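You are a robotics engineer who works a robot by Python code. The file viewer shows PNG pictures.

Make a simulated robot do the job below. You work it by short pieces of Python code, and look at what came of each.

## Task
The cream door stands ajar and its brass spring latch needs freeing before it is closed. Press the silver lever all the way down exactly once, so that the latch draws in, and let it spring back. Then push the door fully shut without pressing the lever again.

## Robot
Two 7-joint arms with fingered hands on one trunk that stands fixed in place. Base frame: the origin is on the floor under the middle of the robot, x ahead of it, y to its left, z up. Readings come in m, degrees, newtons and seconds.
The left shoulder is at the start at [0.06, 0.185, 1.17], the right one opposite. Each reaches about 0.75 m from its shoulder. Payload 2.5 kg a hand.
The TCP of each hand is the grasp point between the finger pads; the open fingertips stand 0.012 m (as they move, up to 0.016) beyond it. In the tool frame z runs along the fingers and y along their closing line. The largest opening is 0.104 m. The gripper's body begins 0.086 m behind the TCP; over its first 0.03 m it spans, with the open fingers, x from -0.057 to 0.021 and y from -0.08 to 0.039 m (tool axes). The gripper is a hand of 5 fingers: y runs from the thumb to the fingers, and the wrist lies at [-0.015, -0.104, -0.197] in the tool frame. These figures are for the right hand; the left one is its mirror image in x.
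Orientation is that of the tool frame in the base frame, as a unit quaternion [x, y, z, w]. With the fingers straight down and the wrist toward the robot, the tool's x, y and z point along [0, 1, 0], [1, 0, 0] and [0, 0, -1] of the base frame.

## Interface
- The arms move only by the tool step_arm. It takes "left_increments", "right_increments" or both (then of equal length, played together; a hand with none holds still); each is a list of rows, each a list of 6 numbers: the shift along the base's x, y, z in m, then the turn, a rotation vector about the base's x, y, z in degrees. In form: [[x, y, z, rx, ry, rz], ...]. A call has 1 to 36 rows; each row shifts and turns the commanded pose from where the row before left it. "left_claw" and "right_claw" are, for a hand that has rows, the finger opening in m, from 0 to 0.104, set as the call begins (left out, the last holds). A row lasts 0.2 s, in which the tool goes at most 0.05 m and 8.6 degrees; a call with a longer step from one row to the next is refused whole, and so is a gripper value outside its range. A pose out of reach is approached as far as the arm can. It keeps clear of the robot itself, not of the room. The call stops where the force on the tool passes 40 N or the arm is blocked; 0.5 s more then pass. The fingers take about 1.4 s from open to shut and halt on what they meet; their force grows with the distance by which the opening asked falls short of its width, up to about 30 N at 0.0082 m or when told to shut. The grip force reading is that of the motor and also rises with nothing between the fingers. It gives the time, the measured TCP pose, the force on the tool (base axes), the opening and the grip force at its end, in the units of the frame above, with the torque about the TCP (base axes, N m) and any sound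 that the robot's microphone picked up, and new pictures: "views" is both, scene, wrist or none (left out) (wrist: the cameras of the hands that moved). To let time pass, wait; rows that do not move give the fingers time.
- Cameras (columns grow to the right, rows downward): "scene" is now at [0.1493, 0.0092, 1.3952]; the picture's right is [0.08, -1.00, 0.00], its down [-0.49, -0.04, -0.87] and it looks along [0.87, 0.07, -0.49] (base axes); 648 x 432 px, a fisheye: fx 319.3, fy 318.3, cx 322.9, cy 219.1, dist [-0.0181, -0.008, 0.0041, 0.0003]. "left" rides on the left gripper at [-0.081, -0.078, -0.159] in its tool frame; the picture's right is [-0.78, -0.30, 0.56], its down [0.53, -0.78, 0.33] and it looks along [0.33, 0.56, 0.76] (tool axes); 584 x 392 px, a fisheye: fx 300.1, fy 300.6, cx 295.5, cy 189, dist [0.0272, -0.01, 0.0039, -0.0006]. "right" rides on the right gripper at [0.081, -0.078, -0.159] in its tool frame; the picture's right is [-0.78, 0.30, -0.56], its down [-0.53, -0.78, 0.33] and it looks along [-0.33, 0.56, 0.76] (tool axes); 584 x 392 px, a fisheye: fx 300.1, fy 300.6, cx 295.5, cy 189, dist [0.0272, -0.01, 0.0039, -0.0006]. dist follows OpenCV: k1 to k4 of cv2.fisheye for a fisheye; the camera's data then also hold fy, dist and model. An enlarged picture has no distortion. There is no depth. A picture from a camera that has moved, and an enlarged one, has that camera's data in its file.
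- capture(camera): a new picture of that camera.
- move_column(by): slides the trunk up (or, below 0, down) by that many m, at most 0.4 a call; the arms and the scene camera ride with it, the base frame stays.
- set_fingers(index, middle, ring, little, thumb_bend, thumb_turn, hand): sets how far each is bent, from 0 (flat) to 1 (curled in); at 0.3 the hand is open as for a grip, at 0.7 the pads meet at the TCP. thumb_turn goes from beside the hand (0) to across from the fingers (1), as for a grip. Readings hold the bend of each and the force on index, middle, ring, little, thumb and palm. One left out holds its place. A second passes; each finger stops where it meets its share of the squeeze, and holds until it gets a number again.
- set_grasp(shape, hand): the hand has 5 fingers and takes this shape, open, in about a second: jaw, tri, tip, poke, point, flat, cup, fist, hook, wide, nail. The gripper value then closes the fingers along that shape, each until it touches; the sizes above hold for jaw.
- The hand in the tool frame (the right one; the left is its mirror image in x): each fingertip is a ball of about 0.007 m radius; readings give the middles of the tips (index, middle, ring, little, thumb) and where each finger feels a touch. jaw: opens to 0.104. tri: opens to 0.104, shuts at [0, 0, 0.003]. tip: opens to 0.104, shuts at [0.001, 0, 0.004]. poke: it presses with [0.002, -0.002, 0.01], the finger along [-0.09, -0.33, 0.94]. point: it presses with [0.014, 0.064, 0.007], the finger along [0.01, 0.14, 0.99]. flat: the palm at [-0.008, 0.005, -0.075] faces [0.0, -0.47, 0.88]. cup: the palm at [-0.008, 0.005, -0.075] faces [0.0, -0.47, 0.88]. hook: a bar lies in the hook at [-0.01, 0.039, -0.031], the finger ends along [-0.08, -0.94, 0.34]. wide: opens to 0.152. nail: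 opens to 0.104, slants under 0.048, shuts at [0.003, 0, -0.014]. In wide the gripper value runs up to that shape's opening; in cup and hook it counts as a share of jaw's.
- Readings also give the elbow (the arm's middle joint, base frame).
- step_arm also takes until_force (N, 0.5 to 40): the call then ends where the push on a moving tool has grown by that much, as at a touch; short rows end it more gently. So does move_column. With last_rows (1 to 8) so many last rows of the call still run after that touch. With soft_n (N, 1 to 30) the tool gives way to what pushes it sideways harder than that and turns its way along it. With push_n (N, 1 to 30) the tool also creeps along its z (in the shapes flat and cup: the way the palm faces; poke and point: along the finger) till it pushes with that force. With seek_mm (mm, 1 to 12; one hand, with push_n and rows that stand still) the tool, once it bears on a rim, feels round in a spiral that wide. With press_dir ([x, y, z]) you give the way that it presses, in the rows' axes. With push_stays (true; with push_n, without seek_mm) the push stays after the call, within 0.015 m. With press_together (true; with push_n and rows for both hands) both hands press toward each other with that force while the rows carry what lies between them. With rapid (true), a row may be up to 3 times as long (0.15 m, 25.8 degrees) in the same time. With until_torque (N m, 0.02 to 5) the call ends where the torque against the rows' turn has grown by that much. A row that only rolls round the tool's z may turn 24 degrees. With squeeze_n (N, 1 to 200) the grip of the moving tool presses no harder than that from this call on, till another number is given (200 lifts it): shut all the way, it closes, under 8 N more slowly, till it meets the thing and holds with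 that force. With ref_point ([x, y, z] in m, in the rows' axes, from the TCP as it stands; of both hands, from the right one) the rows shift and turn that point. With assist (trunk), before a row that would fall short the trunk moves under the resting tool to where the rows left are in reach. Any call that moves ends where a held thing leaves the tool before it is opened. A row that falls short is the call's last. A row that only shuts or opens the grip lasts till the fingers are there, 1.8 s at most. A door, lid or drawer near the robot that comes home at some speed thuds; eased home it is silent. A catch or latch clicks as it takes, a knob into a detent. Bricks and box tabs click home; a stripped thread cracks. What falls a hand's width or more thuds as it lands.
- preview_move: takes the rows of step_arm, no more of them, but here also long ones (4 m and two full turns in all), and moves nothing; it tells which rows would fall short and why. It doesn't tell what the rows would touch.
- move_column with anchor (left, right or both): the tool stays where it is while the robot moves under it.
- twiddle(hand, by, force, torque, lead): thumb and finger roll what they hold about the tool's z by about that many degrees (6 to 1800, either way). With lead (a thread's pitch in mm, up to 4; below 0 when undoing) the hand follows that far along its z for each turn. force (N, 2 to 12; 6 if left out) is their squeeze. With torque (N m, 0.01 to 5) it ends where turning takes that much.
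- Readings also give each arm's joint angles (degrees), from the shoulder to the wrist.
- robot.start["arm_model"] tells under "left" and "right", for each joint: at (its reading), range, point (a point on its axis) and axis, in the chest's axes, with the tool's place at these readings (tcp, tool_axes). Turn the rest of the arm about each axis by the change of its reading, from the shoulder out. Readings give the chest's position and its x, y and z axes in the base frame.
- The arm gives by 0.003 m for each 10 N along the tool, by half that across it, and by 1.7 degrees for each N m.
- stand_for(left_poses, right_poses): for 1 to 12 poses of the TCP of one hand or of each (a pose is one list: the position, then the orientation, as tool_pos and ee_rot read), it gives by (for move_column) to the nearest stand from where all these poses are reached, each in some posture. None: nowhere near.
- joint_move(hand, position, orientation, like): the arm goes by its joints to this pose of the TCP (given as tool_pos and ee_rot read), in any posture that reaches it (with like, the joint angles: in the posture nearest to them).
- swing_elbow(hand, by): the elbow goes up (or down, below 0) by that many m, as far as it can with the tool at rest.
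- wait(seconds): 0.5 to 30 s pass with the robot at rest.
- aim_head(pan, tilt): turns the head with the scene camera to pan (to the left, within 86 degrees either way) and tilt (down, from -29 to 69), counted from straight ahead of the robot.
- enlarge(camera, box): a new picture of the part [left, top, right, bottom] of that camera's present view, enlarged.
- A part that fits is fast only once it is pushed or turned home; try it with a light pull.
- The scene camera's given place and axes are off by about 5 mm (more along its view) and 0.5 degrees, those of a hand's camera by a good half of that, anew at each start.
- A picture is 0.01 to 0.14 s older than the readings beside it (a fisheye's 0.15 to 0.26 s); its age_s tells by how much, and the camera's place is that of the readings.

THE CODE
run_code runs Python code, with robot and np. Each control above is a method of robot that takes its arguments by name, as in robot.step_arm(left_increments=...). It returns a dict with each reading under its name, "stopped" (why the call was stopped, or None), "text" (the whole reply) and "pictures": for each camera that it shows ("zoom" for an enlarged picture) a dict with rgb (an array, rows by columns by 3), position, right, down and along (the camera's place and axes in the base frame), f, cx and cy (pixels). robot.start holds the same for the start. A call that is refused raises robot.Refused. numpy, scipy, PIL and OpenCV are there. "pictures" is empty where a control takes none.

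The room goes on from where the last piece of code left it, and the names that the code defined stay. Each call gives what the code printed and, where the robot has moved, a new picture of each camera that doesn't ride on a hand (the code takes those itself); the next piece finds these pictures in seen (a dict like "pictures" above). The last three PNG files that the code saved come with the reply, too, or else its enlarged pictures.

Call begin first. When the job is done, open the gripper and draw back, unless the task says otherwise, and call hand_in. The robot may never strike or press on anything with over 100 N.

Request:
begin()

```text
The code runs in /workdir/runs/start0.
time_s: 0.0
left_tool_pos: [0.4449, 0.2865, 1.1566]
left_ee_rot: [0.707, 0.707, -0.001, 0.0]
left_contact_force: [0.0, -1.3, -0.7]
left_torque: [0.01, -0.01, 0.0]
left_grip_width: 0.1038
left_grasp_force: 0.0
left_shape: jaw
left_bend: [0.3, 0.3, 0.3, 0.3, 0.3, 0.97]
left_finger forces: [0.1, 0.1, 0.1, 0.0, 0.0, 0.0]
left_fingertips: [[-0.0057, 0.0577, 0.003], [0.0114, 0.0593, 0.0038], [0.0278, 0.0599, -0.0001], [0.0436, 0.0573, -0.0185], [0.0001, -0.0586, 0.0012]]
left_joint angles: [80.3, 58.2, -32.1, 104.8, 70.9, -109.9, 31.3]
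left_elbow: [0.2114, 0.4063, 1.162]
right_tool_pos: [0.545, -0.0618, 1.2172]
right_ee_rot: [0.706, 0.708, -0.002, 0.0]
right_contact_force: [-0.4, 0.5, 0.6]
right_torque: [-0.01, -0.01, -0.01]
right_grip_width: 0.1037
right_grasp_force: 0.0
right_shape: jaw
right_bend: [0.3, 0.3, 0.3, 0.3, 0.3, 0.97]
right_finger forces: [0.0, 0.0, 0.1, 0.0, 0.0, 0.0]
right_fingertips: [[0.0059, 0.0577, 0.0031], [-0.0099, 0.0587, 0.0043], [-0.0289, 0.0596, -0.0002], [-0.0431, 0.0572, -0.0189], [-0.0005, -0.0597, 0.002]]
right_joint angles: [112.6, 16.9, -69.9, 66.1, -109.3, 98.3, -134.7]
right_elbow: [0.3022, -0.2454, 1.2773]
trunk travel left (down, up): [-0.725, 0.125]
chest position: [0.0049, 0.0016, 1.1702]
chest axes: [[1.0, 0.0004, -0.0041], [-0.0004, 1.0, -0.0012], [0.0041, 0.0012, 1.0]]
head pan, tilt: [4.6, 29.4]
at 0 s; pictures: scene
```

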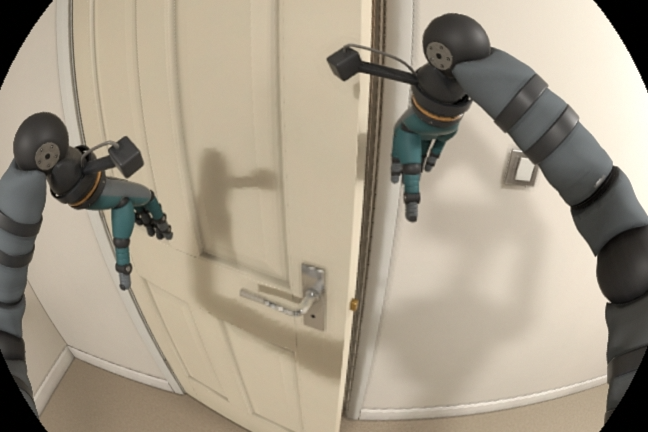

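```python
import numpy as np, cv2
from PIL import Image
print(robot.start.keys())
p=robot.start['pictures']['scene']
print({k:v for k,v in p.items() if k!='rgb'})
print(robot.start['arm_model'])
z=robot.enlarge(camera='scene',box=[220,240,400,360])
Image.fromarray(z['pictures']['zoom']['rgb']).save('z0.png')
print({k:v for k,v in z['pictures']['zoom'].items() if k!='rgb'})
for c in ['left','right']:
    r=robot.capture(camera=c)
    Image.fromarray(r['pictures'][c]['rgb']).save(c+'.png')
    print({k:v for k,v in r['pictures'][c].items() if k!='rgb'})
```

```text
dict_keys(['stopped', 'text', 'time_s', 'left_tool_pos', 'left_ee_rot', 'left_contact_force', 'left_torque', 'left_grip_width', 'left_grasp_force', 'left_shape', 'left_bend', 'left_finger forces', 'left_fingertips', 'left_joint angles', 'left_elbow', 'right_tool_pos', 'right_ee_rot', 'right_contact_force', 'right_torque', 'right_grip_width', 'right_grasp_force', 'right_shape', 'right_bend', 'right_finger forces', 'right_fingertips', 'right_joint angles', 'right_elbow', 'trunk travel left (down, up)', 'chest position', 'chest axes', 'head pan, tilt', 'pictures', 'arm_model'])
{'position': array([0.1493, 0.0092, 1.3952]), 'right': array([ 7.970e-02, -9.968e-01,  9.000e-04]), 'down': array([-0.4932, -0.0402, -0.869 ]), 'along': array([ 0.8662,  0.0688, -0.4949]), 'f': 319.3, 'cx': 322.9, 'cy': 219.1, 'fy': 318.3, 'dist': array([-0.0181, -0.008 ,  0.0041,  0.0003]), 'model': 'fisheye', 'age_s': 0.218}
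{'left': {'at': [80.32, 58.2, -32.1, 104.83, 70.88, -109.94, 31.29], 'range': [[-66.0, 170.0], [-23.0, 147.0], [-147.0, 147.0], [2.0, 144.0], [-164.0, 164.0], [-115.0, 115.0], [-172.0, 172.0]], 'point': [[0.0552, 0.1234, 0.0003], [0.0552, 0.1836, 0.0004], [0.0973, 0.2524, -0.0065], [0.2072, 0.4074, -0.0074], [0.2555, 0.3825, 0.0567], [0.3304, 0.2977, 0.1881], [0.3638, 0.2978, 0.1443]], 'axis': [[0.0, -1.0, -0.0012], [0.164, -0.0012, 0.9865], [-0.5199, -0.85, 0.0854], [0.623, -0.4457, -0.6428], [-0.432, 0.4891, -0.7577], [-0.412, -0.8544, -0.3166], [-0.6069, -0.0018, 0.7948]], 'slides': [False, False, False, False, False, False, False], 'tcp': [0.4361, 0.2831, -0.0085], 'tool_axes': [[-0.0008, 1.0, 0.0017], [1.0, 0.0008, 0.0064], [0.0064, 0.0017, -1.0]]}, 'right': {'at': [112.6, 16.92, -69.88, 66.12, -109.28, 98.27, -134.69], 'range': [[-66.0, 170.0], [-23.0, 147.0], [-147.0, 147.0], [2.0, 144.0], [-164.0, 164.0], [-115.0, 115.0], [-172.0, 172.0]], 'point': [[0.0552, -0.1262, 0.0], [0.0552, -0.1864, 0.0], [0.1266, -0.2101, 0.03], [0.2956, -0.2472, 0.1086], [0.3487, -0.2024, 0.1559], [0.4294, -0.0805, 0.2492], [0.4628, -0.0804, 0.2055]], 'axis': [[0.0, -1.0, -0.0012], [0.3881, 0.0011, -0.9216], [0.8817, -0.2914, 0.3709], [-0.4567, -0.3301, 0.8261], [0.4651, 0.703, 0.5381], [-0.565, 0.7036, -0.4309], [0.6075, 0.0014, -0.7943]], 'slides': [False, False, False, False, False, False, False], 'tcp': [0.5352, -0.0652, 0.0527], 'tool_axes': [[-0.0005, 1.0, 0.0014], [1.0, 0.0005, 0.0071], [0.0071, 0.0014, -1.0]]}}
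{'position': array([0.1493, 0.0092, 1.3952]), 'right': array([ 7.970e-02, -9.968e-01,  9.000e-04]), 'down': array([-0.4932, -0.0402, -0.869 ]), 'along': array([ 0.8662,  0.0688, -0.4949]), 'f': 1033.0, 'cx': 373.2, 'cy': 33.3, 'age_s': 0.218}
{'position': array([0.3666, 0.2059, 1.3173]), 'right': array([-0.2964, -0.777 , -0.5553]), 'down': array([-0.7784,  0.5334, -0.3311]), 'along': array([ 0.5535,  0.3342, -0.7629]), 'f': 300.1, 'cx': 295.5, 'cy': 189.0, 'fy': 300.6, 'dist': array([ 0.0272, -0.01  ,  0.0039, -0.0006]), 'model': 'fisheye', 'age_s': 0.196}
{'position': array([0.4675, 0.0194, 1.3756]), 'right': array([ 0.297 , -0.7766,  0.5555]), 'down': array([-0.7779, -0.5342, -0.3309]), 'along': array([ 0.5537, -0.334 , -0.7628]), 'f': 300.1, 'cx': 295.5, 'cy': 189.0, 'fy': 300.6, 'dist': array([ 0.0272, -0.01  ,  0.0039, -0.0006]), 'model': 'fisheye', 'age_s': 0.197}
at 0 s; pictures: z0.png, left.png, right.png
```

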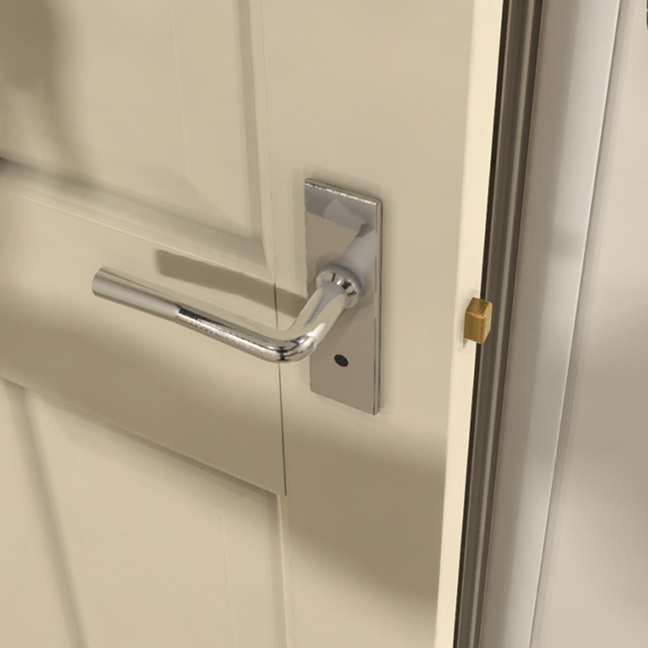

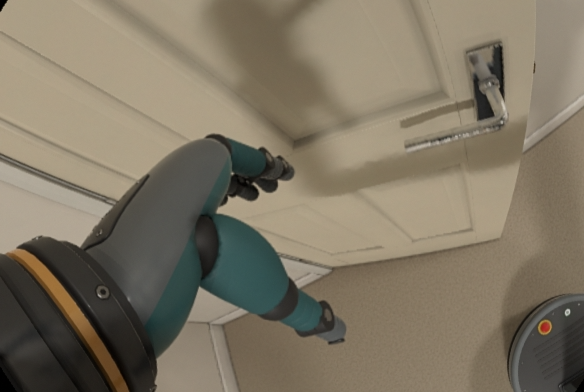

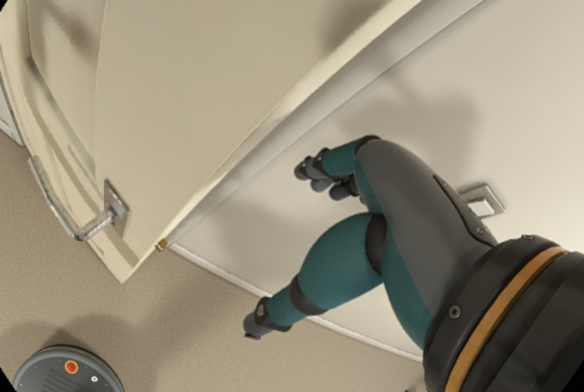

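```python
def ray(p,u,v):
    fx=p['f']; fy=p.get('fy',fx)
    if p.get('model')=='fisheye':
        K=np.array([[fx,0,p['cx']],[0,fy,p['cy']],[0,0,1.]])
        x,y=(u-p['cx'])/fx,(v-p['cy'])/fy
        td=np.hypot(x,y); t=td; k=p['dist']
        for i in range(20):
            t=td/(1+k[0]*t**2+k[1]*t**4+k[2]*t**6+k[3]*t**8)
        s=np.sin(t)/max(td,1e-9)
        d=np.array([x*s,y*s,np.cos(t)])
    else:
        d=np.array([(u-p['cx'])/fx,(v-p['cy'])/fy,1.])
    w=d[0]*np.array(p['right'])+d[1]*np.array(p['down'])+d[2]*np.array(p['along'])
    return np.array(p['position']),w/np.linalg.norm(w)
def proj(p,X):
    d=np.array(X)-p['position']; x,y,z=d@p['right'],d@p['down'],d@p['along']
    fx=p['f']; fy=p.get('fy',fx)
    if p.get('model')=='fisheye':
        r=np.hypot(x,y); t=np.arctan2(r,z); k=p['dist']
        td=t*(1+k[0]*t**2+k[1]*t**4+k[2]*t**6+k[3]*t**8)
        return np.array([p['cx']+fx*td*x/r,p['cy']+fy*td*y/r])
    return np.array([p['cx']+fx*x/z,p['cy']+fy*y/z])
def tri(*obs):
    A=np.zeros((3,3));b=np.zeros(3);R=[]
    for p,u,v in obs:
        o,d=ray(p,u,v);M=np.eye(3)-np.outer(d,d);A+=M;b+=M@o;R.append((o,M))
    X=np.linalg.solve(A,b)
    return X.round(4),[round(float(np.linalg.norm(M@(X-o))),4) for o,M in R]
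def onz(p,u,v,z):
    o,d=ray(p,u,v);return (o+d*(z-o[2])/d[2]).round(4)
def zoom(cam,box,name):
    z=robot.enlarge(camera=cam,box=box)['pictures']['zoom']
    Image.fromarray(z['rgb']).save(name+'.png');return z
S0=robot.start['pictures']['scene']; ZS=z['pictures']['zoom']
ZL=zoom('left',[390,20,550,180],'zl')
ZR=zoom('right',[20,140,180,300],'zr')
print(ZL['rgb'].shape,ZR['rgb'].shape)
```

```text
(584, 584, 3) (584, 584, 3)
at 0 s; pictures: zl.png, zr.png
```

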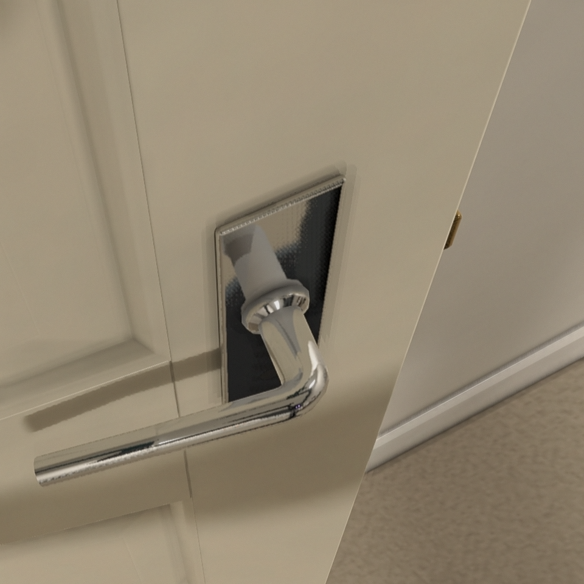

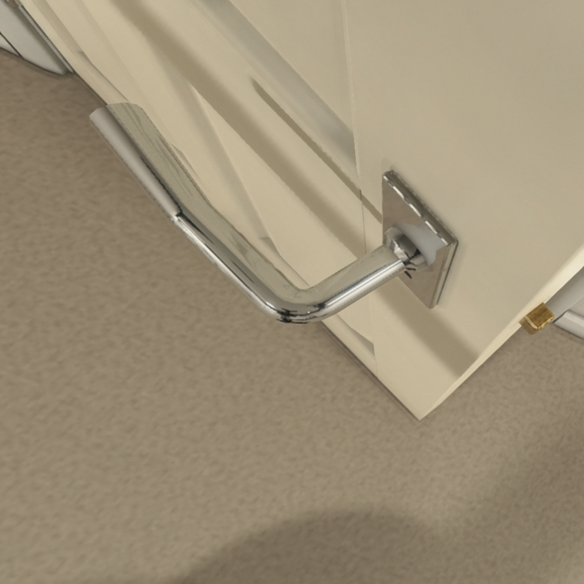

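```python
print('tip',tri((ZS,99,282),(ZL,38,471)), tri((ZS,99,282),(ZL,38,471),(ZR,102,112)))
print('elbow',tri((ZS,292,347),(ZL,308,392),(ZR,295,305)))
print('plate TL',tri((ZS,305,181),(ZL,217,234),(ZR,384,174)))
print('plate TR',tri((ZS,378,203),(ZL,343,181),(ZR,452,243)))
print('plate BR',tri((ZS,375,414),(ZR,433,308)))
print('rose',tri((ZS,338,287),(ZL,276,308),(ZR,405,250)))
print('latch',tri((ZS,478,320),(ZR,538,318)))
print('door bottom corner',onz(ZR,420,419,0.01))
print(onz(S0,185,393,0.01),onz(S0,345,418,0.0),onz(S0,360,418,0.0),onz(S0,605,380,0.0),onz(S0,68,357,0))
Image.fromarray(S0['rgb']).resize((1296,864),Image.LANCZOS).save('s.png')
a=zoom('right',[20,140,100,220],'zr2')
```

```text
tip (array([0.5547, 0.1902, 1.0016]), [0.0004, 0.0004]) (array([0.5484, 0.1906, 1.0102]), [0.004, 0.0008, 0.0036])
elbow (array([0.5085, 0.0825, 1.0124]), [0.0051, 0.0016, 0.0062])
plate TL (array([0.5633, 0.0814, 1.071 ]), [0.0046, 0.0008, 0.004])
plate TR (array([0.55  , 0.043 , 1.0701]), [0.0044, 0.0006, 0.0046])
plate BR (array([0.5514, 0.0436, 0.9166]), [0.0037, 0.0037])
rose (array([0.5525, 0.0637, 1.0118]), [0.0042, 0.0006, 0.0044])
latch (array([ 0.5579, -0.01  ,  0.987 ]), [0.0049, 0.0049])
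door bottom corner [0.5434 0.0108 0.01  ]
[0.7889 0.7401 0.01  ] [ 0.7819 -0.0417  0.    ] [ 0.7842 -0.1099  0.    ] [ 0.789  -1.6288  0.    ] [0.7633 1.6185 0.    ]
at 0 s; pictures: s.png, zr2.png
```

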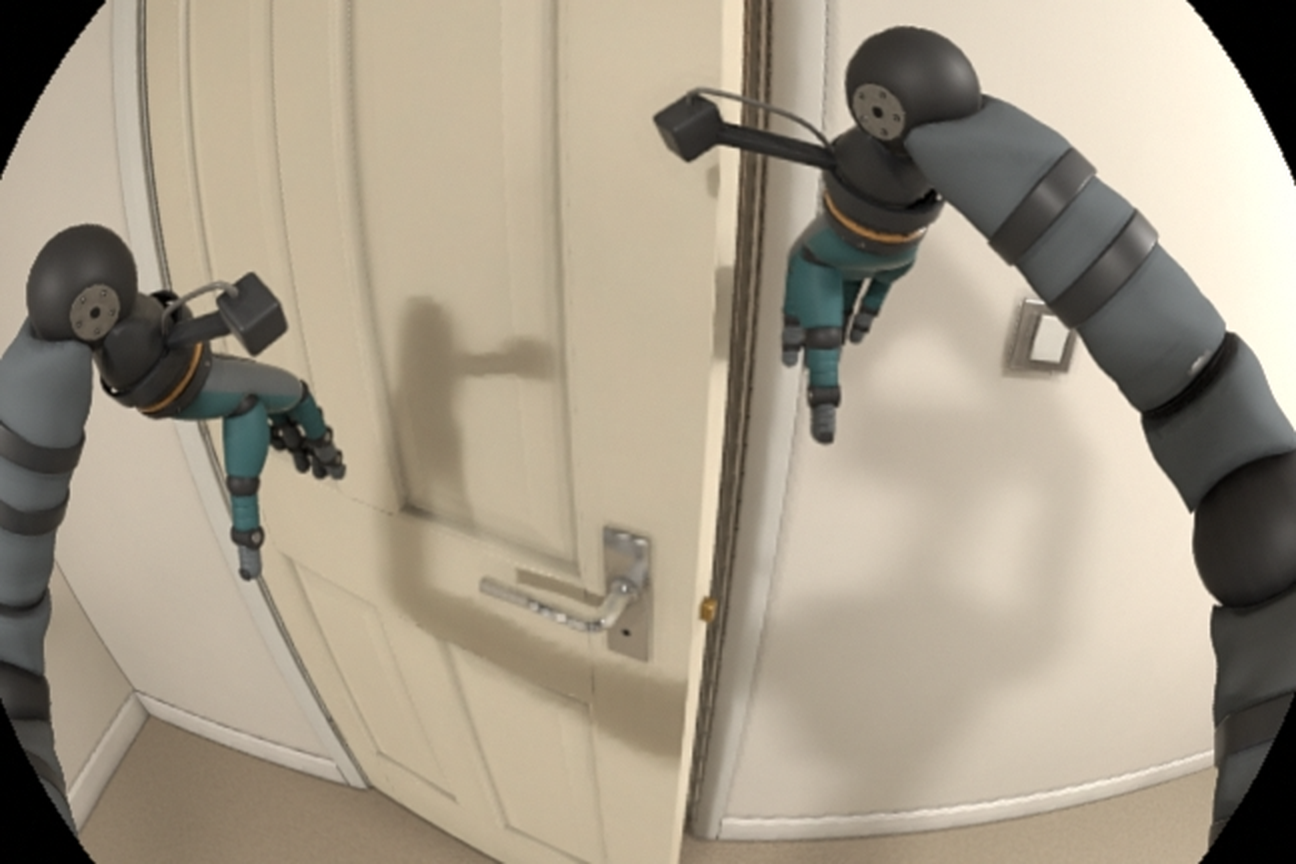

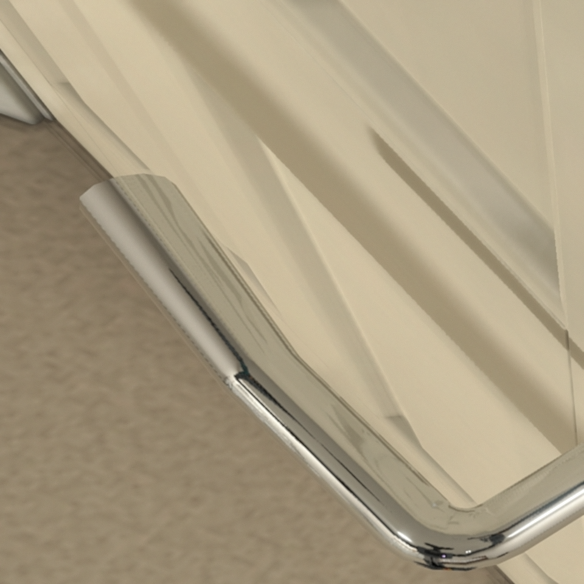

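```python
from scipy.spatial.transform import Rotation as Rot
st=dict(robot.start)
def upd(r):
    st.update({k:v for k,v in r.items() if k!='pictures'}); return r
def rows_to(hand,pos,R=None,ds=0.03,da=6,n=None):
    p0=np.array(st[hand+'_tool_pos']);R0=Rot.from_quat(st[hand+'_ee_rot'])
    d=np.array(pos)-p0
    rv=np.zeros(3) if R is None else (R*R0.inv()).as_rotvec(degrees=True)
    if n is None: n=int(max(1,np.ceil(np.linalg.norm(d)/ds),np.ceil(np.linalg.norm(rv)/da)))
    return [list(map(float,np.r_[d/n,rv/n]))]*n
def show(r,hand):
    print('t',r['time_s'],'stopped',r['stopped'])
    for k in ['tool_pos','ee_rot','contact_force','torque','joint angles','elbow','finger forces','bend']:
        if hand+'_'+k in r: print(' ',k,r[hand+'_'+k])
def cap(c,name=None):
    p=robot.capture(camera=c)['pictures'][c]
    Image.fromarray(p['rgb']).save((name or c)+'.png');return p
r=upd(robot.step_arm(left_increments=[[-0.015,0,0,0,0,0]]*5,right_increments=[[-0.018,-0.016,-0.012,0,0,0]]*5))
print(r['text'])
r=upd(robot.set_grasp(shape='flat',hand='left'))
print(r['text'])
L1=cap('left');R1=cap('right')
```

```text
time_s: 2.1
left_tool_pos: [0.3689, 0.2867, 1.1596]
left_ee_rot: [0.707, 0.707, -0.002, 0.0]
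left_contact_force: [0.4, -0.4, 0.3]
left_torque: [-0.03, -0.01, -0.02]
left_grip_width: 0.1038
left_grasp_force: 0.2
left_shape: jaw
left_bend: [0.3, 0.3, 0.3, 0.3, 0.3, 0.97]
left_finger forces: [0.0, 0.0, 0.0, 0.0, 0.0, 0.0]
left_fingertips: [[-0.0057, 0.0577, 0.003], [0.0114, 0.0593, 0.0038], [0.0278, 0.0599, -0.0001], [0.0436, 0.0573, -0.0185], [0.0001, -0.0586, 0.0012]]
left_joint angles: [82.9, 75.1, -34.4, 120.6, 87.3, -105.9, 40.0]
left_elbow: [0.1432, 0.4434, 1.1802]
right_tool_pos: [0.4521, -0.1409, 1.1612]
right_ee_rot: [0.706, 0.708, -0.002, 0.0]
right_contact_force: [1.1, 0.1, 0.0]
right_torque: [-0.01, -0.02, -0.04]
right_grip_width: 0.1037
right_grasp_force: 0.1
right_shape: jaw
right_bend: [0.3, 0.3, 0.3, 0.3, 0.3, 0.97]
right_finger forces: [0.0, 0.1, 0.0, 0.0, 0.0, 0.0]
right_fingertips: [[0.0059, 0.0577, 0.0031], [-0.0099, 0.0587, 0.0043], [-0.0289, 0.0596, -0.0002], [-0.0431, 0.0572, -0.0189], [-0.0005, -0.0597, 0.002]]
right_joint angles: [103.8, 44.6, -65.5, 108.6, -103.4, 102.2, -121.1]
right_elbow: [0.2566, -0.3618, 1.234]
left joints allow a turn about the tool's z of: [110.0, -120.0]
right joints allow a turn about the tool's z of: [110.0, -40.0]
trunk travel left (down, up): [-0.725, 0.125]
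chest position: [0.0032, 0.0003, 1.1759]
chest axes: [[1.0, 0.0, -0.0031], [0.0, 1.0, -0.0007], [0.0031, 0.0007, 1.0]]
head pan, tilt: [4.6, 29.4]
time_s: 3.0
left_tool_pos: [0.3692, 0.2865, 1.1594]
left_ee_rot: [0.707, 0.707, -0.002, 0.0]
left_contact_force: [0.2, 0.6, 0.4]
left_torque: [-0.02, 0.03, 0.01]
left_grip_width: 0.0002
left_grasp_force: 0.1
left_shape: flat
left_bend: [0.0, 0.04, 0.03, 0.05, 0.33, 0.16]
left_finger forces: [0.0, 0.0, 0.0, 0.0, 0.1, 0.1]
left_fingertips: [[-0.0109, 0.0951, -0.0224], [0.0115, 0.1011, -0.0149], [0.0315, 0.0944, -0.0214], [0.0534, 0.0719, -0.0323], [-0.0477, 0.0516, -0.0443]]
left_joint angles: [82.9, 75.1, -34.5, 120.6, 87.2, -105.9, 40.0]
left_elbow: [0.1432, 0.4434, 1.1802]
right_tool_pos: [0.4523, -0.1411, 1.1611]
right_ee_rot: [0.707, 0.707, -0.002, 0.0]
right_contact_force: [0.0, -0.9, -0.2]
right_torque: [0.0, -0.01, -0.01]
right_grip_width: 0.1037
right_grasp_force: 0.0
right_shape: jaw
right_bend: [0.3, 0.3, 0.3, 0.3, 0.3, 0.97]
right_finger forces: [0.0, 0.0, 0.0, 0.0, 0.0, 0.0]
right_fingertips: [[0.0059, 0.0577, 0.0031], [-0.0099, 0.0587, 0.0043], [-0.0289, 0.0596, -0.0002], [-0.0431, 0.0572, -0.0189], [-0.0005, -0.0597, 0.002]]
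right_joint angles: [103.8, 44.6, -65.5, 108.5, -103.4, 102.2, -121.1]
right_elbow: [0.2585, -0.3611, 1.234]
trunk travel left (down, up): [-0.731, 0.119]
chest position: [0.0033, 0.0002, 1.1759]
chest axes: [[1.0, 0.0, -0.0032], [0.0, 1.0, -0.0007], [0.0032, 0.0007, 1.0]]
head pan, tilt: [4.6, 29.4]
at 3 s; pictures: scene, left.png, right.png
```

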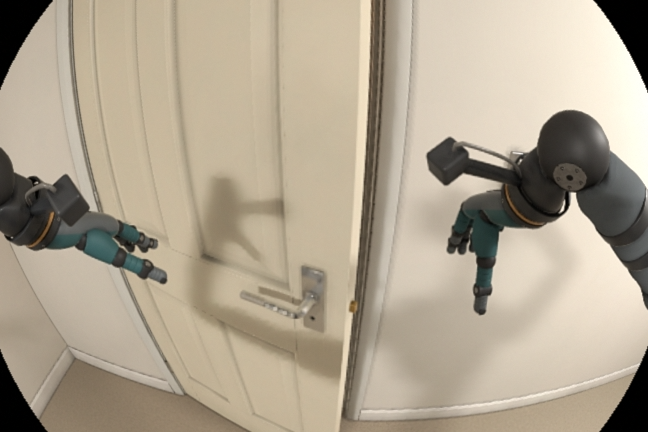

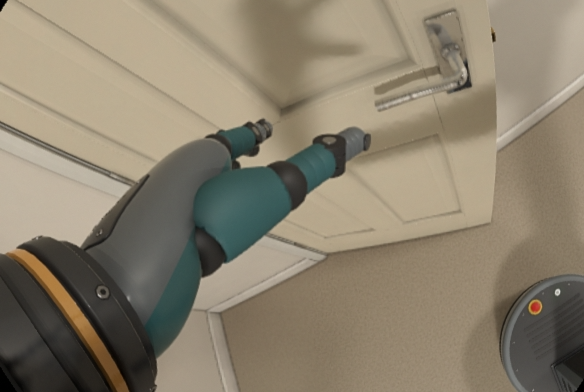

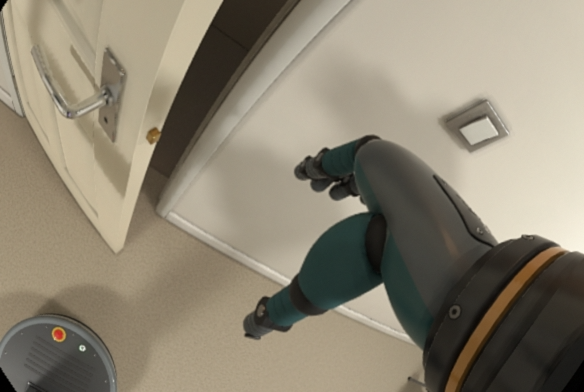

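```python
ZL1=zoom('left',[365,0,505,140],'zl')
ZR1=zoom('right',[20,20,180,180],'zr')
ZS1=zoom('scene',[230,230,370,370],'zs')
```

```text
at 3 s; pictures: zl.png, zr.png, zs.png
```

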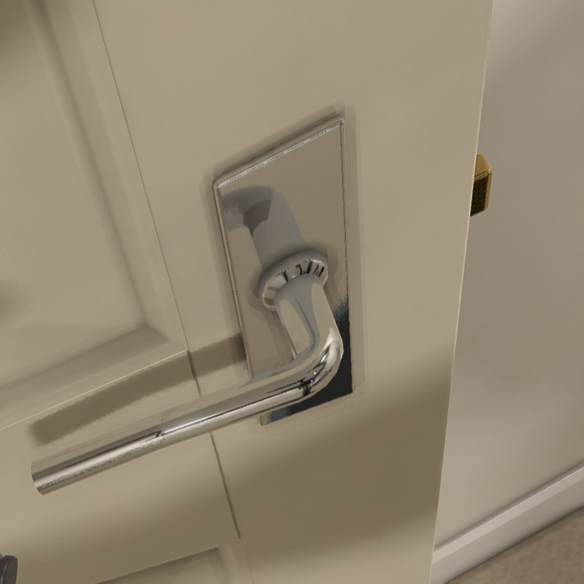

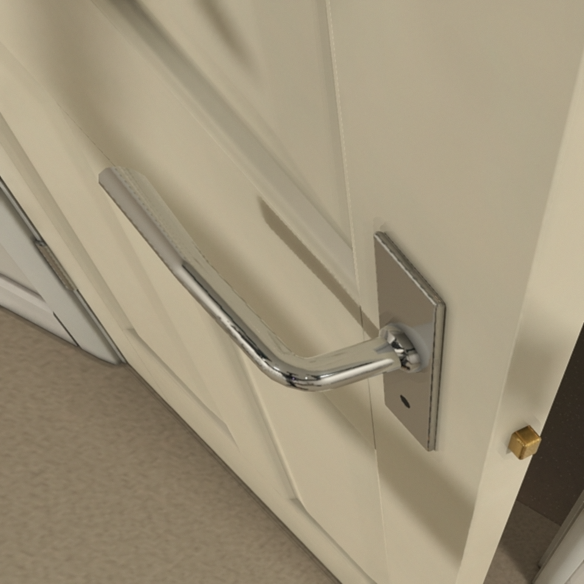

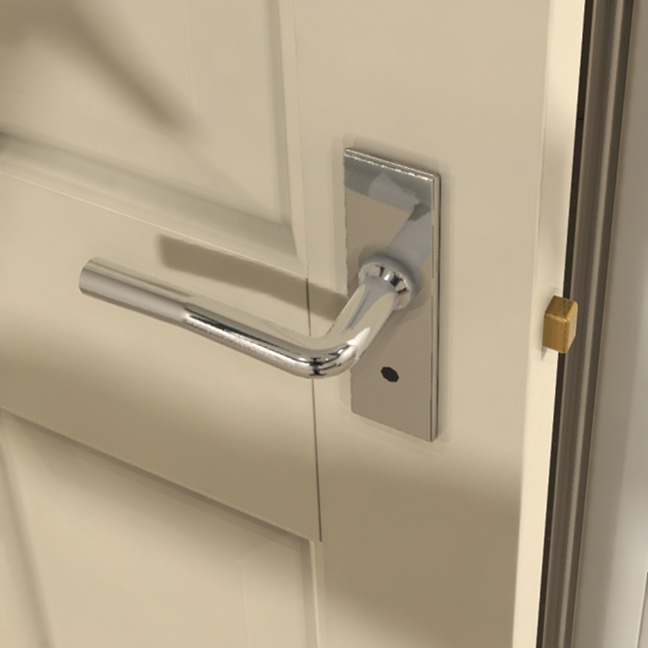

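```python
print('tip',tri((ZS1,87,277),(ZL1,36,478),(ZR1,117,175)),tri((ZL,38,471),(ZL1,36,478),(ZR1,117,175),(ZR,115,110)))
print('elbow',tri((ZS1,328,358),(ZL1,322,365),(ZR1,300,372)),tri((ZL,308,392),(ZL1,322,365),(ZR1,300,372),(ZR,295,305)))
print('TL',tri((ZS1,345,152),(ZL1,216,184),(ZR1,375,235)),tri((ZL,217,234),(ZL1,216,184),(ZR1,375,235),(ZR,384,174)))
print('TR',tri((ZS1,435,177),(ZL1,340,121),(ZR1,438,305)),tri((ZL,343,181),(ZL1,340,121),(ZR1,438,305),(ZR,452,243)))
print('BR',tri((ZS1,432,441),(ZL1,352,392),(ZR1,428,450)),tri((ZL1,352,392),(ZR1,428,450),(ZR,433,308)))
print('BL',tri((ZS1,352,411),(ZL1,263,425),(ZR1,385,402)))
print('rose',tri((ZS1,386,283),(ZL1,294,280),(ZR1,400,347)),tri((ZL,276,308),(ZL1,294,280),(ZR1,400,347),(ZR,405,250)))
print('latch',tri((ZS1,562,325),(ZR1,526,443)))
print('floor', onz(R1,118,253,0.008), onz(L1,492,222,0.008), onz(L1,326,254,0.008), onz(ZR1,122,363,0.0),onz(R1,160,215,0))
```

```text
tip (array([0.5499, 0.1903, 1.0106]), [0.004, 0.0008, 0.0032]) (array([0.5497, 0.1912, 1.0126]), [0.0016, 0.0006, 0.0014, 0.0011])
elbow (array([0.5092, 0.0811, 1.0144]), [0.0043, 0.0009, 0.0046]) (array([0.5077, 0.0843, 1.0181]), [0.0031, 0.0023, 0.003, 0.0036])
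TL (array([0.5623, 0.0804, 1.073 ]), [0.0042, 0.0017, 0.0028]) (array([0.5615, 0.0834, 1.0745]), [0.0008, 0.0008, 0.0007, 0.0012])
TR (array([0.5493, 0.043 , 1.0729]), [0.0044, 0.0013, 0.0033]) (array([0.5481, 0.0459, 1.0745]), [0.0018, 0.0007, 0.001, 0.0017])
BR (array([0.5501, 0.0441, 0.9218]), [0.0049, 0.0003, 0.0046]) (array([0.5492, 0.0466, 0.9262]), [0.0018, 0.0014, 0.0004])
BL (array([0.563 , 0.0819, 0.9232]), [0.0047, 0.0004, 0.0046])
rose (array([0.5523, 0.0634, 1.0142]), [0.0047, 0.0007, 0.0041]) (array([0.5507, 0.0661, 1.0179]), [0.0013, 0.0011, 0.0016, 0.0013])
latch (array([ 0.554 , -0.0109,  0.9949]), [0.005, 0.005])
floor [0.552  0.0018 0.008 ] [0.5352 0.0035 0.008 ] [0.8079 0.7496 0.008 ] [ 0.8046  0.7469 -0.    ] [ 0.7962 -0.0735  0.    ]
at 3 s; pictures: none, as the robot has not moved
```

```python
a=np.radians(19); U=np.array([np.sin(a),np.cos(a),0]); N=np.array([-np.cos(a),np.sin(a),0]); Z=np.array([0,0,1.])
ROSE=np.array([0.551,0.065,1.015])
ft=np.array([0,0.88,0.47]);ft/=np.linalg.norm(ft);pt=np.array([0,-ft[2],ft[1]]);xt=np.array([1.,0,0])
def Rfrom(f,p):
    f=np.array(f,float);p=np.array(p,float);f/=np.linalg.norm(f);p-=f*(f@p);p/=np.linalg.norm(p)
    return Rot.from_matrix(np.c_[np.cross(f,p),f,p]@np.c_[xt,ft,pt].T)
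RL=Rfrom(-N,-Z)
Ct=0.0115*xt+0.054*ft-0.053*pt
Cw=ROSE+0.085*U+0.046*N+0.008*Z
T0=Cw-RL.apply(Ct);print(Cw,T0,RL.as_quat())
def arc_pose(th,T=T0,R=RL):
    Q=Rot.from_rotvec(N*np.radians(th))
    return ROSE+Q.apply(T-ROSE),Q*R
print('check dir',Rot.from_rotvec(N*0.5).apply(U))
def poses_rows(hand,poses):
    p=np.array(st[hand+'_tool_pos']);R=Rot.from_quat(st[hand+'_ee_rot']);rows=[]
    for q,S in poses:
        rows.append(list(map(float,np.r_[q-p,(S*R.inv()).as_rotvec(degrees=True)])));p,R=q,S
    return rows
```

```text
[0.53517944 0.16034521 1.023     ] [0.4803774  0.16705243 0.97      ] [0.78974982 0.56332307 0.14100723 0.19768485]
check dir [ 0.28571294  0.82977061 -0.47942554]
at 3 s; pictures: none, as the robot has not moved
```

```python
H1=T0+0.07*N+0.04*Z; H2=T0+0.03*Z
poses=[(H1,RL),(H2,RL),(T0,RL)]+[arc_pose(t) for t in range(10,61,10)]
r=robot.preview_move(left_increments=poses_rows('left',poses));print(r['text'])
print(robot.stand_for(left_poses=[list(map(float,np.r_[p,R.as_quat()])) for p,R in poses])['text'])
```

```text
every row is in reach
left fingertips at the last pose, as now bent (base frame): [[0.541, 0.118, 0.969], [0.552, 0.121, 0.948], [0.548, 0.137, 0.931], [0.528, 0.154, 0.913], [0.489, 0.115, 1.0]]
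by: 0.0
at 3 s; pictures: scene
```

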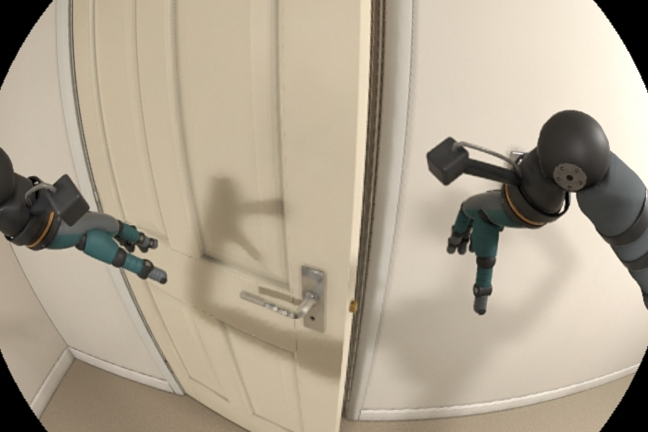

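```python
r=upd(robot.step_arm(left_increments=rows_to('left',H1,RL,ds=0.018,da=4)));show(r,'left');print(H1)
L2=cap('left');R2=cap('right')
```

```text
t 6.4 stopped None
  tool_pos [0.4163, 0.1891, 1.009]
  ee_rot [0.789, 0.564, 0.144, 0.197]
  contact_force [0.7, 1.1, -0.5]
  torque [-0.01, 0.0, 0.02]
  joint angles [47.1, 90.4, -59.8, 143.9, 20.7, -38.0, 69.0]
  elbow [0.0797, 0.4542, 1.173]
  finger forces [0.0, 0.0, 0.1, 0.0, 0.1, 0.0]
  bend [0.0, 0.0, 0.0, 0.03, 0.32, 0.0]
[0.4141911 0.1898422 1.01     ]
at 6 s; pictures: scene, left.png, right.png
```

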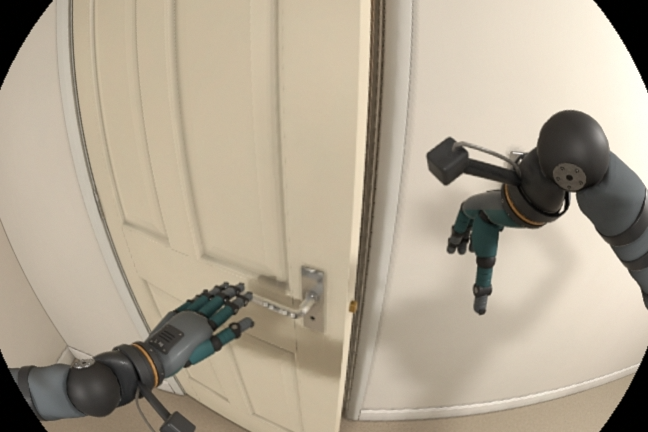

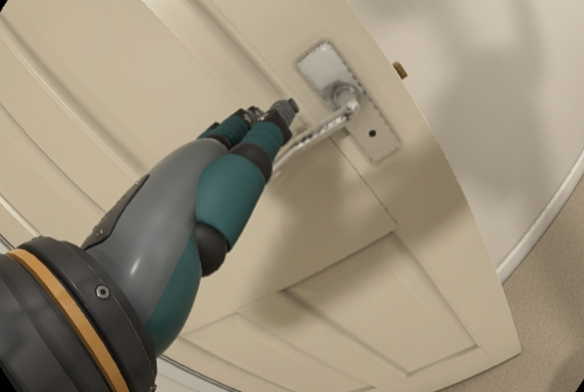

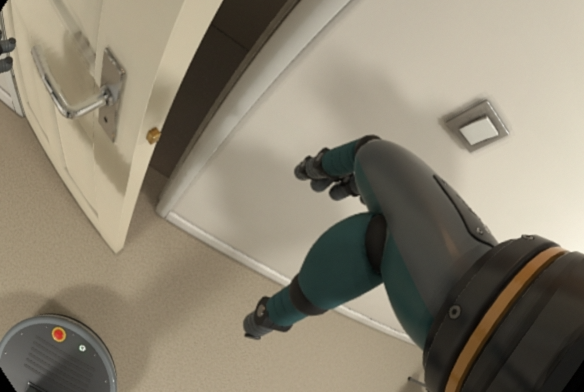

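```python
def tips(hand='left'):
    R=Rot.from_quat(st[hand+'_ee_rot']);return np.array(st[hand+'_tool_pos'])+R.apply(np.array(st[hand+'_fingertips']))
def dco(X):
    d=np.array(X)-ROSE;return np.c_[d@U,d@N,d@Z].round(4) if d.ndim>1 else np.array([d@U,d@N,d@Z]).round(4)
print(st['left_fingertips']);print(dco(tips()))
tt=np.array(st['left_fingertips']);print(np.c_[tt@xt,tt@ft,tt@pt].round(4))
r=upd(robot.step_arm(left_increments=rows_to('left',T0+0.02*Z+0.015*N,RL,ds=0.008,da=4),until_force=4));show(r,'left')
print(dco(tips()))
a1=zoom('scene',[210,230,370,370],'zs');a2=zoom('right',[0,10,180,170],'zr');L2=cap('left')
```

```text
[[-0.0121, 0.0966, -0.0242], [0.0096, 0.1066, -0.0203], [0.0331, 0.098, -0.0237], [0.0536, 0.0733, -0.0322], [-0.0403, 0.056, -0.0468]]
[[0.0613 0.0941 0.061 ]
 [0.083  0.0835 0.0624]
 [0.1065 0.0928 0.0614]
 [0.1269 0.1186 0.0573]
 [0.0329 0.1404 0.0615]]
[[-0.0121  0.0738 -0.0669]
 [ 0.0096  0.0845 -0.0681]
 [ 0.0331  0.0753 -0.0671]
 [ 0.0536  0.0495 -0.0629]
 [-0.0403  0.0273 -0.0677]]
t 9.1 stopped None
  tool_pos [0.4652, 0.1714, 0.9883]
  ee_rot [0.79, 0.563, 0.14, 0.198]
  contact_force [-0.1, 0.6, 0.3]
  torque [0.02, 0.04, 0.0]
  joint angles [47.8, 76.0, -60.2, 133.3, 21.6, -41.7, 62.3]
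  elbow [0.1253, 0.4417, 1.1283]
  finger forces [0.0, 0.1, 0.0, 0.0, 0.0, 0.0]
  bend [0.0, 0.0, 0.0, 0.03, 0.32, 0.0]
[[0.0606 0.0419 0.0401]
 [0.0823 0.0312 0.0414]
 [0.1058 0.0404 0.0403]
 [0.1263 0.0662 0.0361]
 [0.0325 0.0884 0.041 ]]
at 9 s; pictures: scene, zs.png, zr.png, left.png
```

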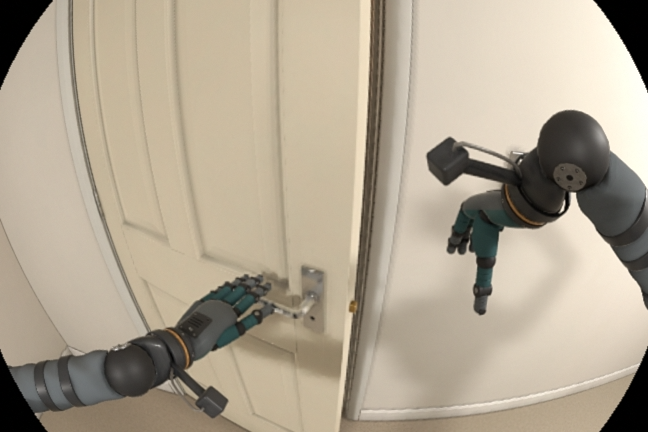

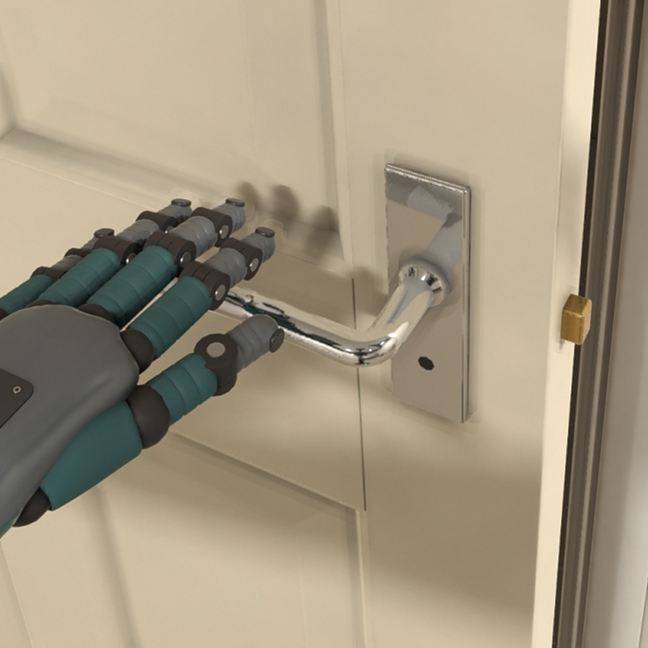

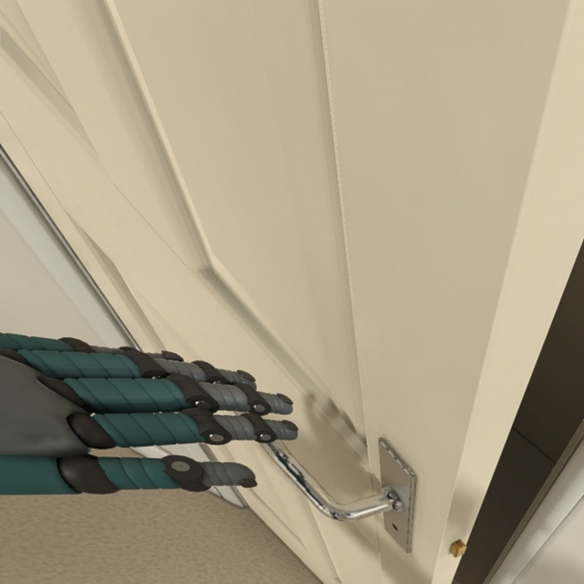

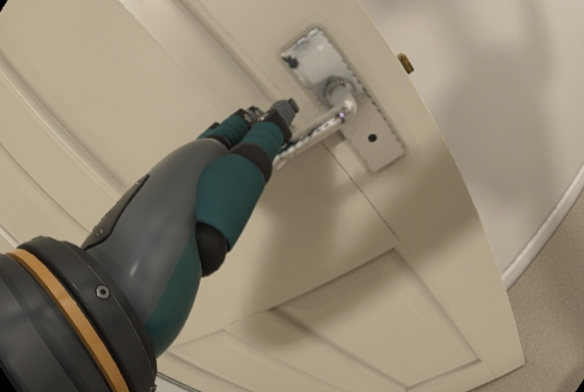

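```python
for nm,s,rr in [('index',(262,240),(288,430)),('middle',(232,211),(283,404)),('thumb',(266,333),(243,477)),('rose',(422,281),(392,499)),('elbow',(372,347),(338,511)),('TL',(386,166),(379,439)),('TR',(466,189),(412,477))]:
    X,e=tri((a1,*s),(a2,*rr));print(nm,dco(X),e)
print(dco(tips()))
print(dco(tri((ZS1,87,277),(ZR1,117,175))[0]), dco(tri((ZS1,186,311),(ZR1,192,258))[0]), dco(tri((ZL1,158,433),(ZR1,192,258),(ZL,156,438),(ZR,192,205))[0]))
```

```text
index [0.0542 0.0411 0.04  ] [0.0022, 0.0022]
middle [0.0772 0.03   0.04  ] [0.002, 0.002]
thumb [0.025  0.0856 0.0377] [0.0028, 0.0028]
rose [-0.0041  0.0015  0.0042] [0.0036, 0.0036]
elbow [-0.0005  0.0468  0.0043] [0.0045, 0.0045]
TL [0.0121 0.0004 0.0658] [0.0026, 0.0026]
TR [-0.0269  0.001   0.066 ] [0.0029, 0.0029]
[[0.0606 0.0419 0.0401]
 [0.0823 0.0312 0.0414]
 [0.1058 0.0404 0.0403]
 [0.1263 0.0662 0.0361]
 [0.0325 0.0884 0.041 ]]
[ 0.1159  0.0431 -0.0024] [0.0652 0.0458 0.0021] [0.0643 0.0483 0.0058]
at 9 s; pictures: none, as the robot has not moved
```

```python
r=upd(robot.step_arm(left_increments=rows_to('left',np.array(st['left_tool_pos'])-0.015*N+0.002*U,RL,ds=0.004),until_force=3));show(r,'left')
print(dco(tips()))
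r=upd(robot.step_arm(left_increments=[[0,0,-0.0015,0,0,0]]*18,until_force=2.0));print(r['text'])
print(dco(tips()))
a1=zoom('scene',[210,230,370,370],'zs');a2=zoom('right',[0,20,180,170],'zr');a3=zoom('left',[240,20,430,190],'zl')
```

```text
t 10.3 stopped None
  tool_pos [0.4792, 0.1688, 0.9887]
  ee_rot [0.79, 0.563, 0.14, 0.198]
  contact_force [0.1, 0.2, 0.2]
  torque [0.0, -0.01, -0.02]
  joint angles [49.4, 72.8, -60.3, 129.8, 23.9, -41.9, 59.4]
  elbow [0.1404, 0.4371, 1.1173]
  finger forces [0.0, 0.0, 0.1, 0.0, 0.0, 0.1]
  bend [0.0, 0.0, 0.0, 0.03, 0.32, 0.0]
[[0.0627 0.0278 0.0405]
 [0.0844 0.0172 0.0418]
 [0.1079 0.0263 0.0407]
 [0.1284 0.0521 0.0365]
 [0.0346 0.0743 0.0414]]
time_s: 14.8
left_tool_pos: [0.4799, 0.169, 0.9632]
left_ee_rot: [0.789, 0.563, 0.142, 0.201]
left_contact_force: [-0.2, -0.3, 2.2]
left_torque: [-0.01, -0.08, -0.03]
left_grip_width: 0.0002
left_grasp_force: 0.1
left_shape: flat
left_bend: [0.0, 0.0, 0.0, 0.03, 0.32, 0.0]
left_finger forces: [1.3, 0.0, 0.0, 0.1, 0.1, 0.0]
left_fingertips: [[-0.0123, 0.0967, -0.0261], [0.0096, 0.1066, -0.0203], [0.0331, 0.098, -0.0237], [0.0536, 0.0733, -0.0322], [-0.0403, 0.056, -0.0468]]
left_touch: [[-0.012, 0.077, -0.0366], -, -, -, -]
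left_joint angles: [44.2, 71.5, -60.6, 127.7, 16.2, -39.0, 62.9]
left_elbow: [0.1386, 0.4335, 1.109]
right_tool_pos: [0.4521, -0.1414, 1.16]
right_ee_rot: [0.707, 0.707, -0.002, 0.0]
right_contact_force: [-0.5, -0.6, -0.3]
right_torque: [-0.01, 0.01, 0.02]
right_grip_width: 0.1037
right_grasp_force: 0.1
right_shape: jaw
right_bend: [0.3, 0.3, 0.3, 0.3, 0.3, 0.97]
right_finger forces: [0.0, 0.0, 0.1, 0.1, 0.0, 0.0]
right_fingertips: [[0.0059, 0.0577, 0.0031], [-0.0099, 0.0587, 0.0043], [-0.0289, 0.0596, -0.0002], [-0.0431, 0.0572, -0.0189], [-0.0005, -0.0597, 0.002]]
right_joint angles: [103.8, 44.6, -65.5, 108.5, -103.4, 102.2, -121.1]
right_elbow: [0.2583, -0.3611, 1.2288]
left joints allow a turn about the tool's z of: [20.0, -80.0]
trunk travel left (down, up): [-0.731, 0.119]
chest position: [0.0037, 0.0008, 1.1759]
chest axes: [[1.0, -0.0001, -0.0033], [0.0001, 1.0, -0.0003], [0.0033, 0.0003, 1.0]]
head pan, tilt: [4.6, 29.4]
stopped in row 18 (left hand): the force on the tool changed by as much as was asked; the commanded pose now lies on the row's line, as far along as the tool got
[[0.063  0.0286 0.0173]
 [0.0849 0.0171 0.0169]
 [0.1084 0.0263 0.0157]
 [0.1289 0.052  0.0113]
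 [0.035  0.0742 0.0161]]
at 15 s; pictures: scene, zs.png, zr.png, zl.png
```

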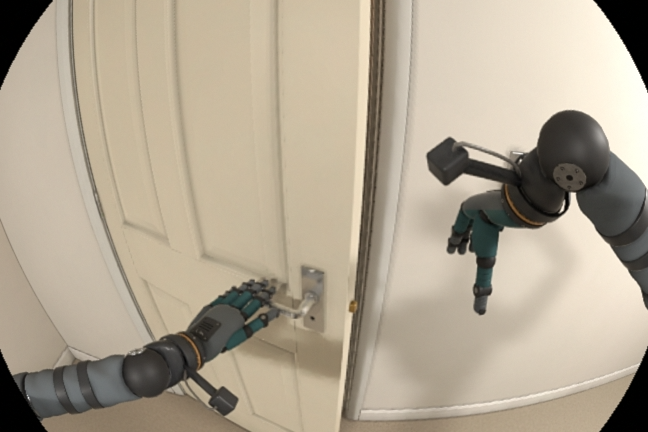

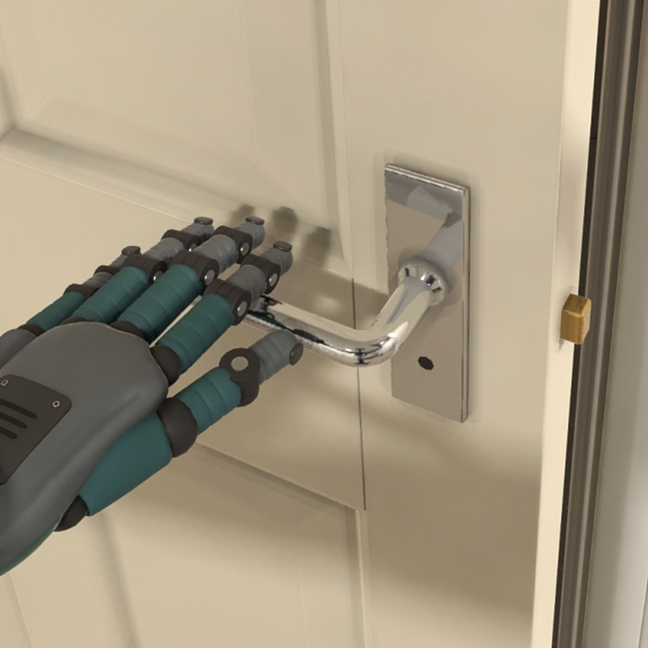

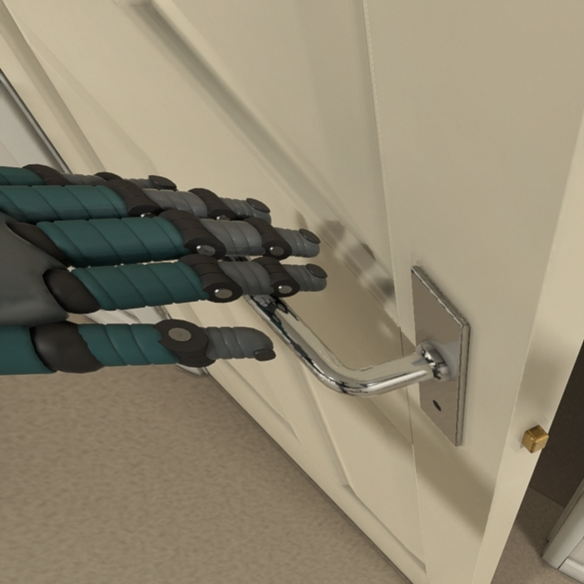

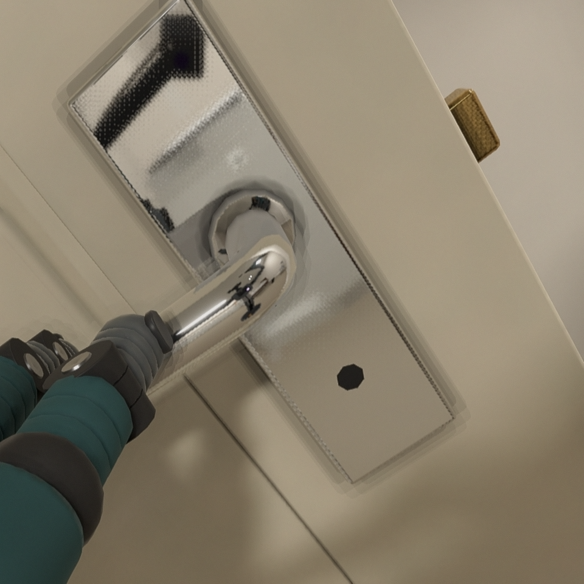

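```python
TC=np.array(st['left_tool_pos']);RC=RL
TH=0.
def arc_rows(t0,t1,step=1.5):
    n=int(np.ceil(abs(t1-t0)/step));ts=np.linspace(t0,t1,n+1);rows=[]
    for a_,b_ in zip(ts[:-1],ts[1:]):
        p,R=arc_pose(a_,TC,RC);q,S=arc_pose(b_,TC,RC)
        rows.append(list(map(float,np.r_[q-p,(S*R.inv()).as_rotvec(degrees=True)])))
    return rows
def state(r):
    show(r,'left');print(' touch',r.get('left_touch'));
    tt=np.array(st['left_fingertips']);print(' tips p',(tt@pt).round(4))
    print(dco(tips()));F=np.array(r['left_contact_force']);print(' F u,n,z',np.round([F@U,F@N,F@Z],1))
    print(' hand roll',np.round((Rot.from_quat(st['left_ee_rot'])*RL.inv()).as_rotvec(degrees=True)@np.c_[U,N,Z],1))
    print([l for l in r['text'].split('\n') if 'sound' in l or 'stopped' in l or 'hear' in l])
def looks():
    global a1,a2,a3
    a1=zoom('scene',[210,240,370,390],'zs');a2=zoom('right',[0,20,180,190],'zr');a3=cap('left')
r=upd(robot.step_arm(left_increments=arc_rows(0,12)+[[0]*6]*2,until_force=20));TH=12;state(r);looks()
```

```text
t 17.1 stopped None
  tool_pos [0.4747, 0.1568, 0.9497]
  ee_rot [0.77, 0.581, 0.057, 0.257]
  contact_force [0.9, 1.1, 3.4]
  torque [0.0, -0.1, 0.01]
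  joint angles [39.2, 71.8, -58.6, 124.5, 17.4, -29.9, 70.9]
  elbow [0.1298, 0.436, 1.1044]
  finger forces [3.0, 0.0, 0.1, 0.1, 0.1, 0.0]
  bend [0.01, 0.0, 0.0, 0.03, 0.32, 0.0]
 touch [[-0.012, 0.0761, -0.0362], None, None, None, None]
 tips p [-0.0663 -0.0681 -0.0671 -0.0636 -0.0677]
[[ 0.0639  0.0294  0.0022]
 [ 0.0857  0.0177 -0.0006]
 [ 0.1085  0.0269 -0.0066]
 [ 0.1281  0.0531 -0.0144]
 [ 0.0368  0.0748  0.0094]]
 F u,n,z [ 1.3 -0.5  3.4]
 hand roll [-0.1 12.2  0. ]
[]
at 17 s; pictures: scene, zs.png, zr.png, left.png
```

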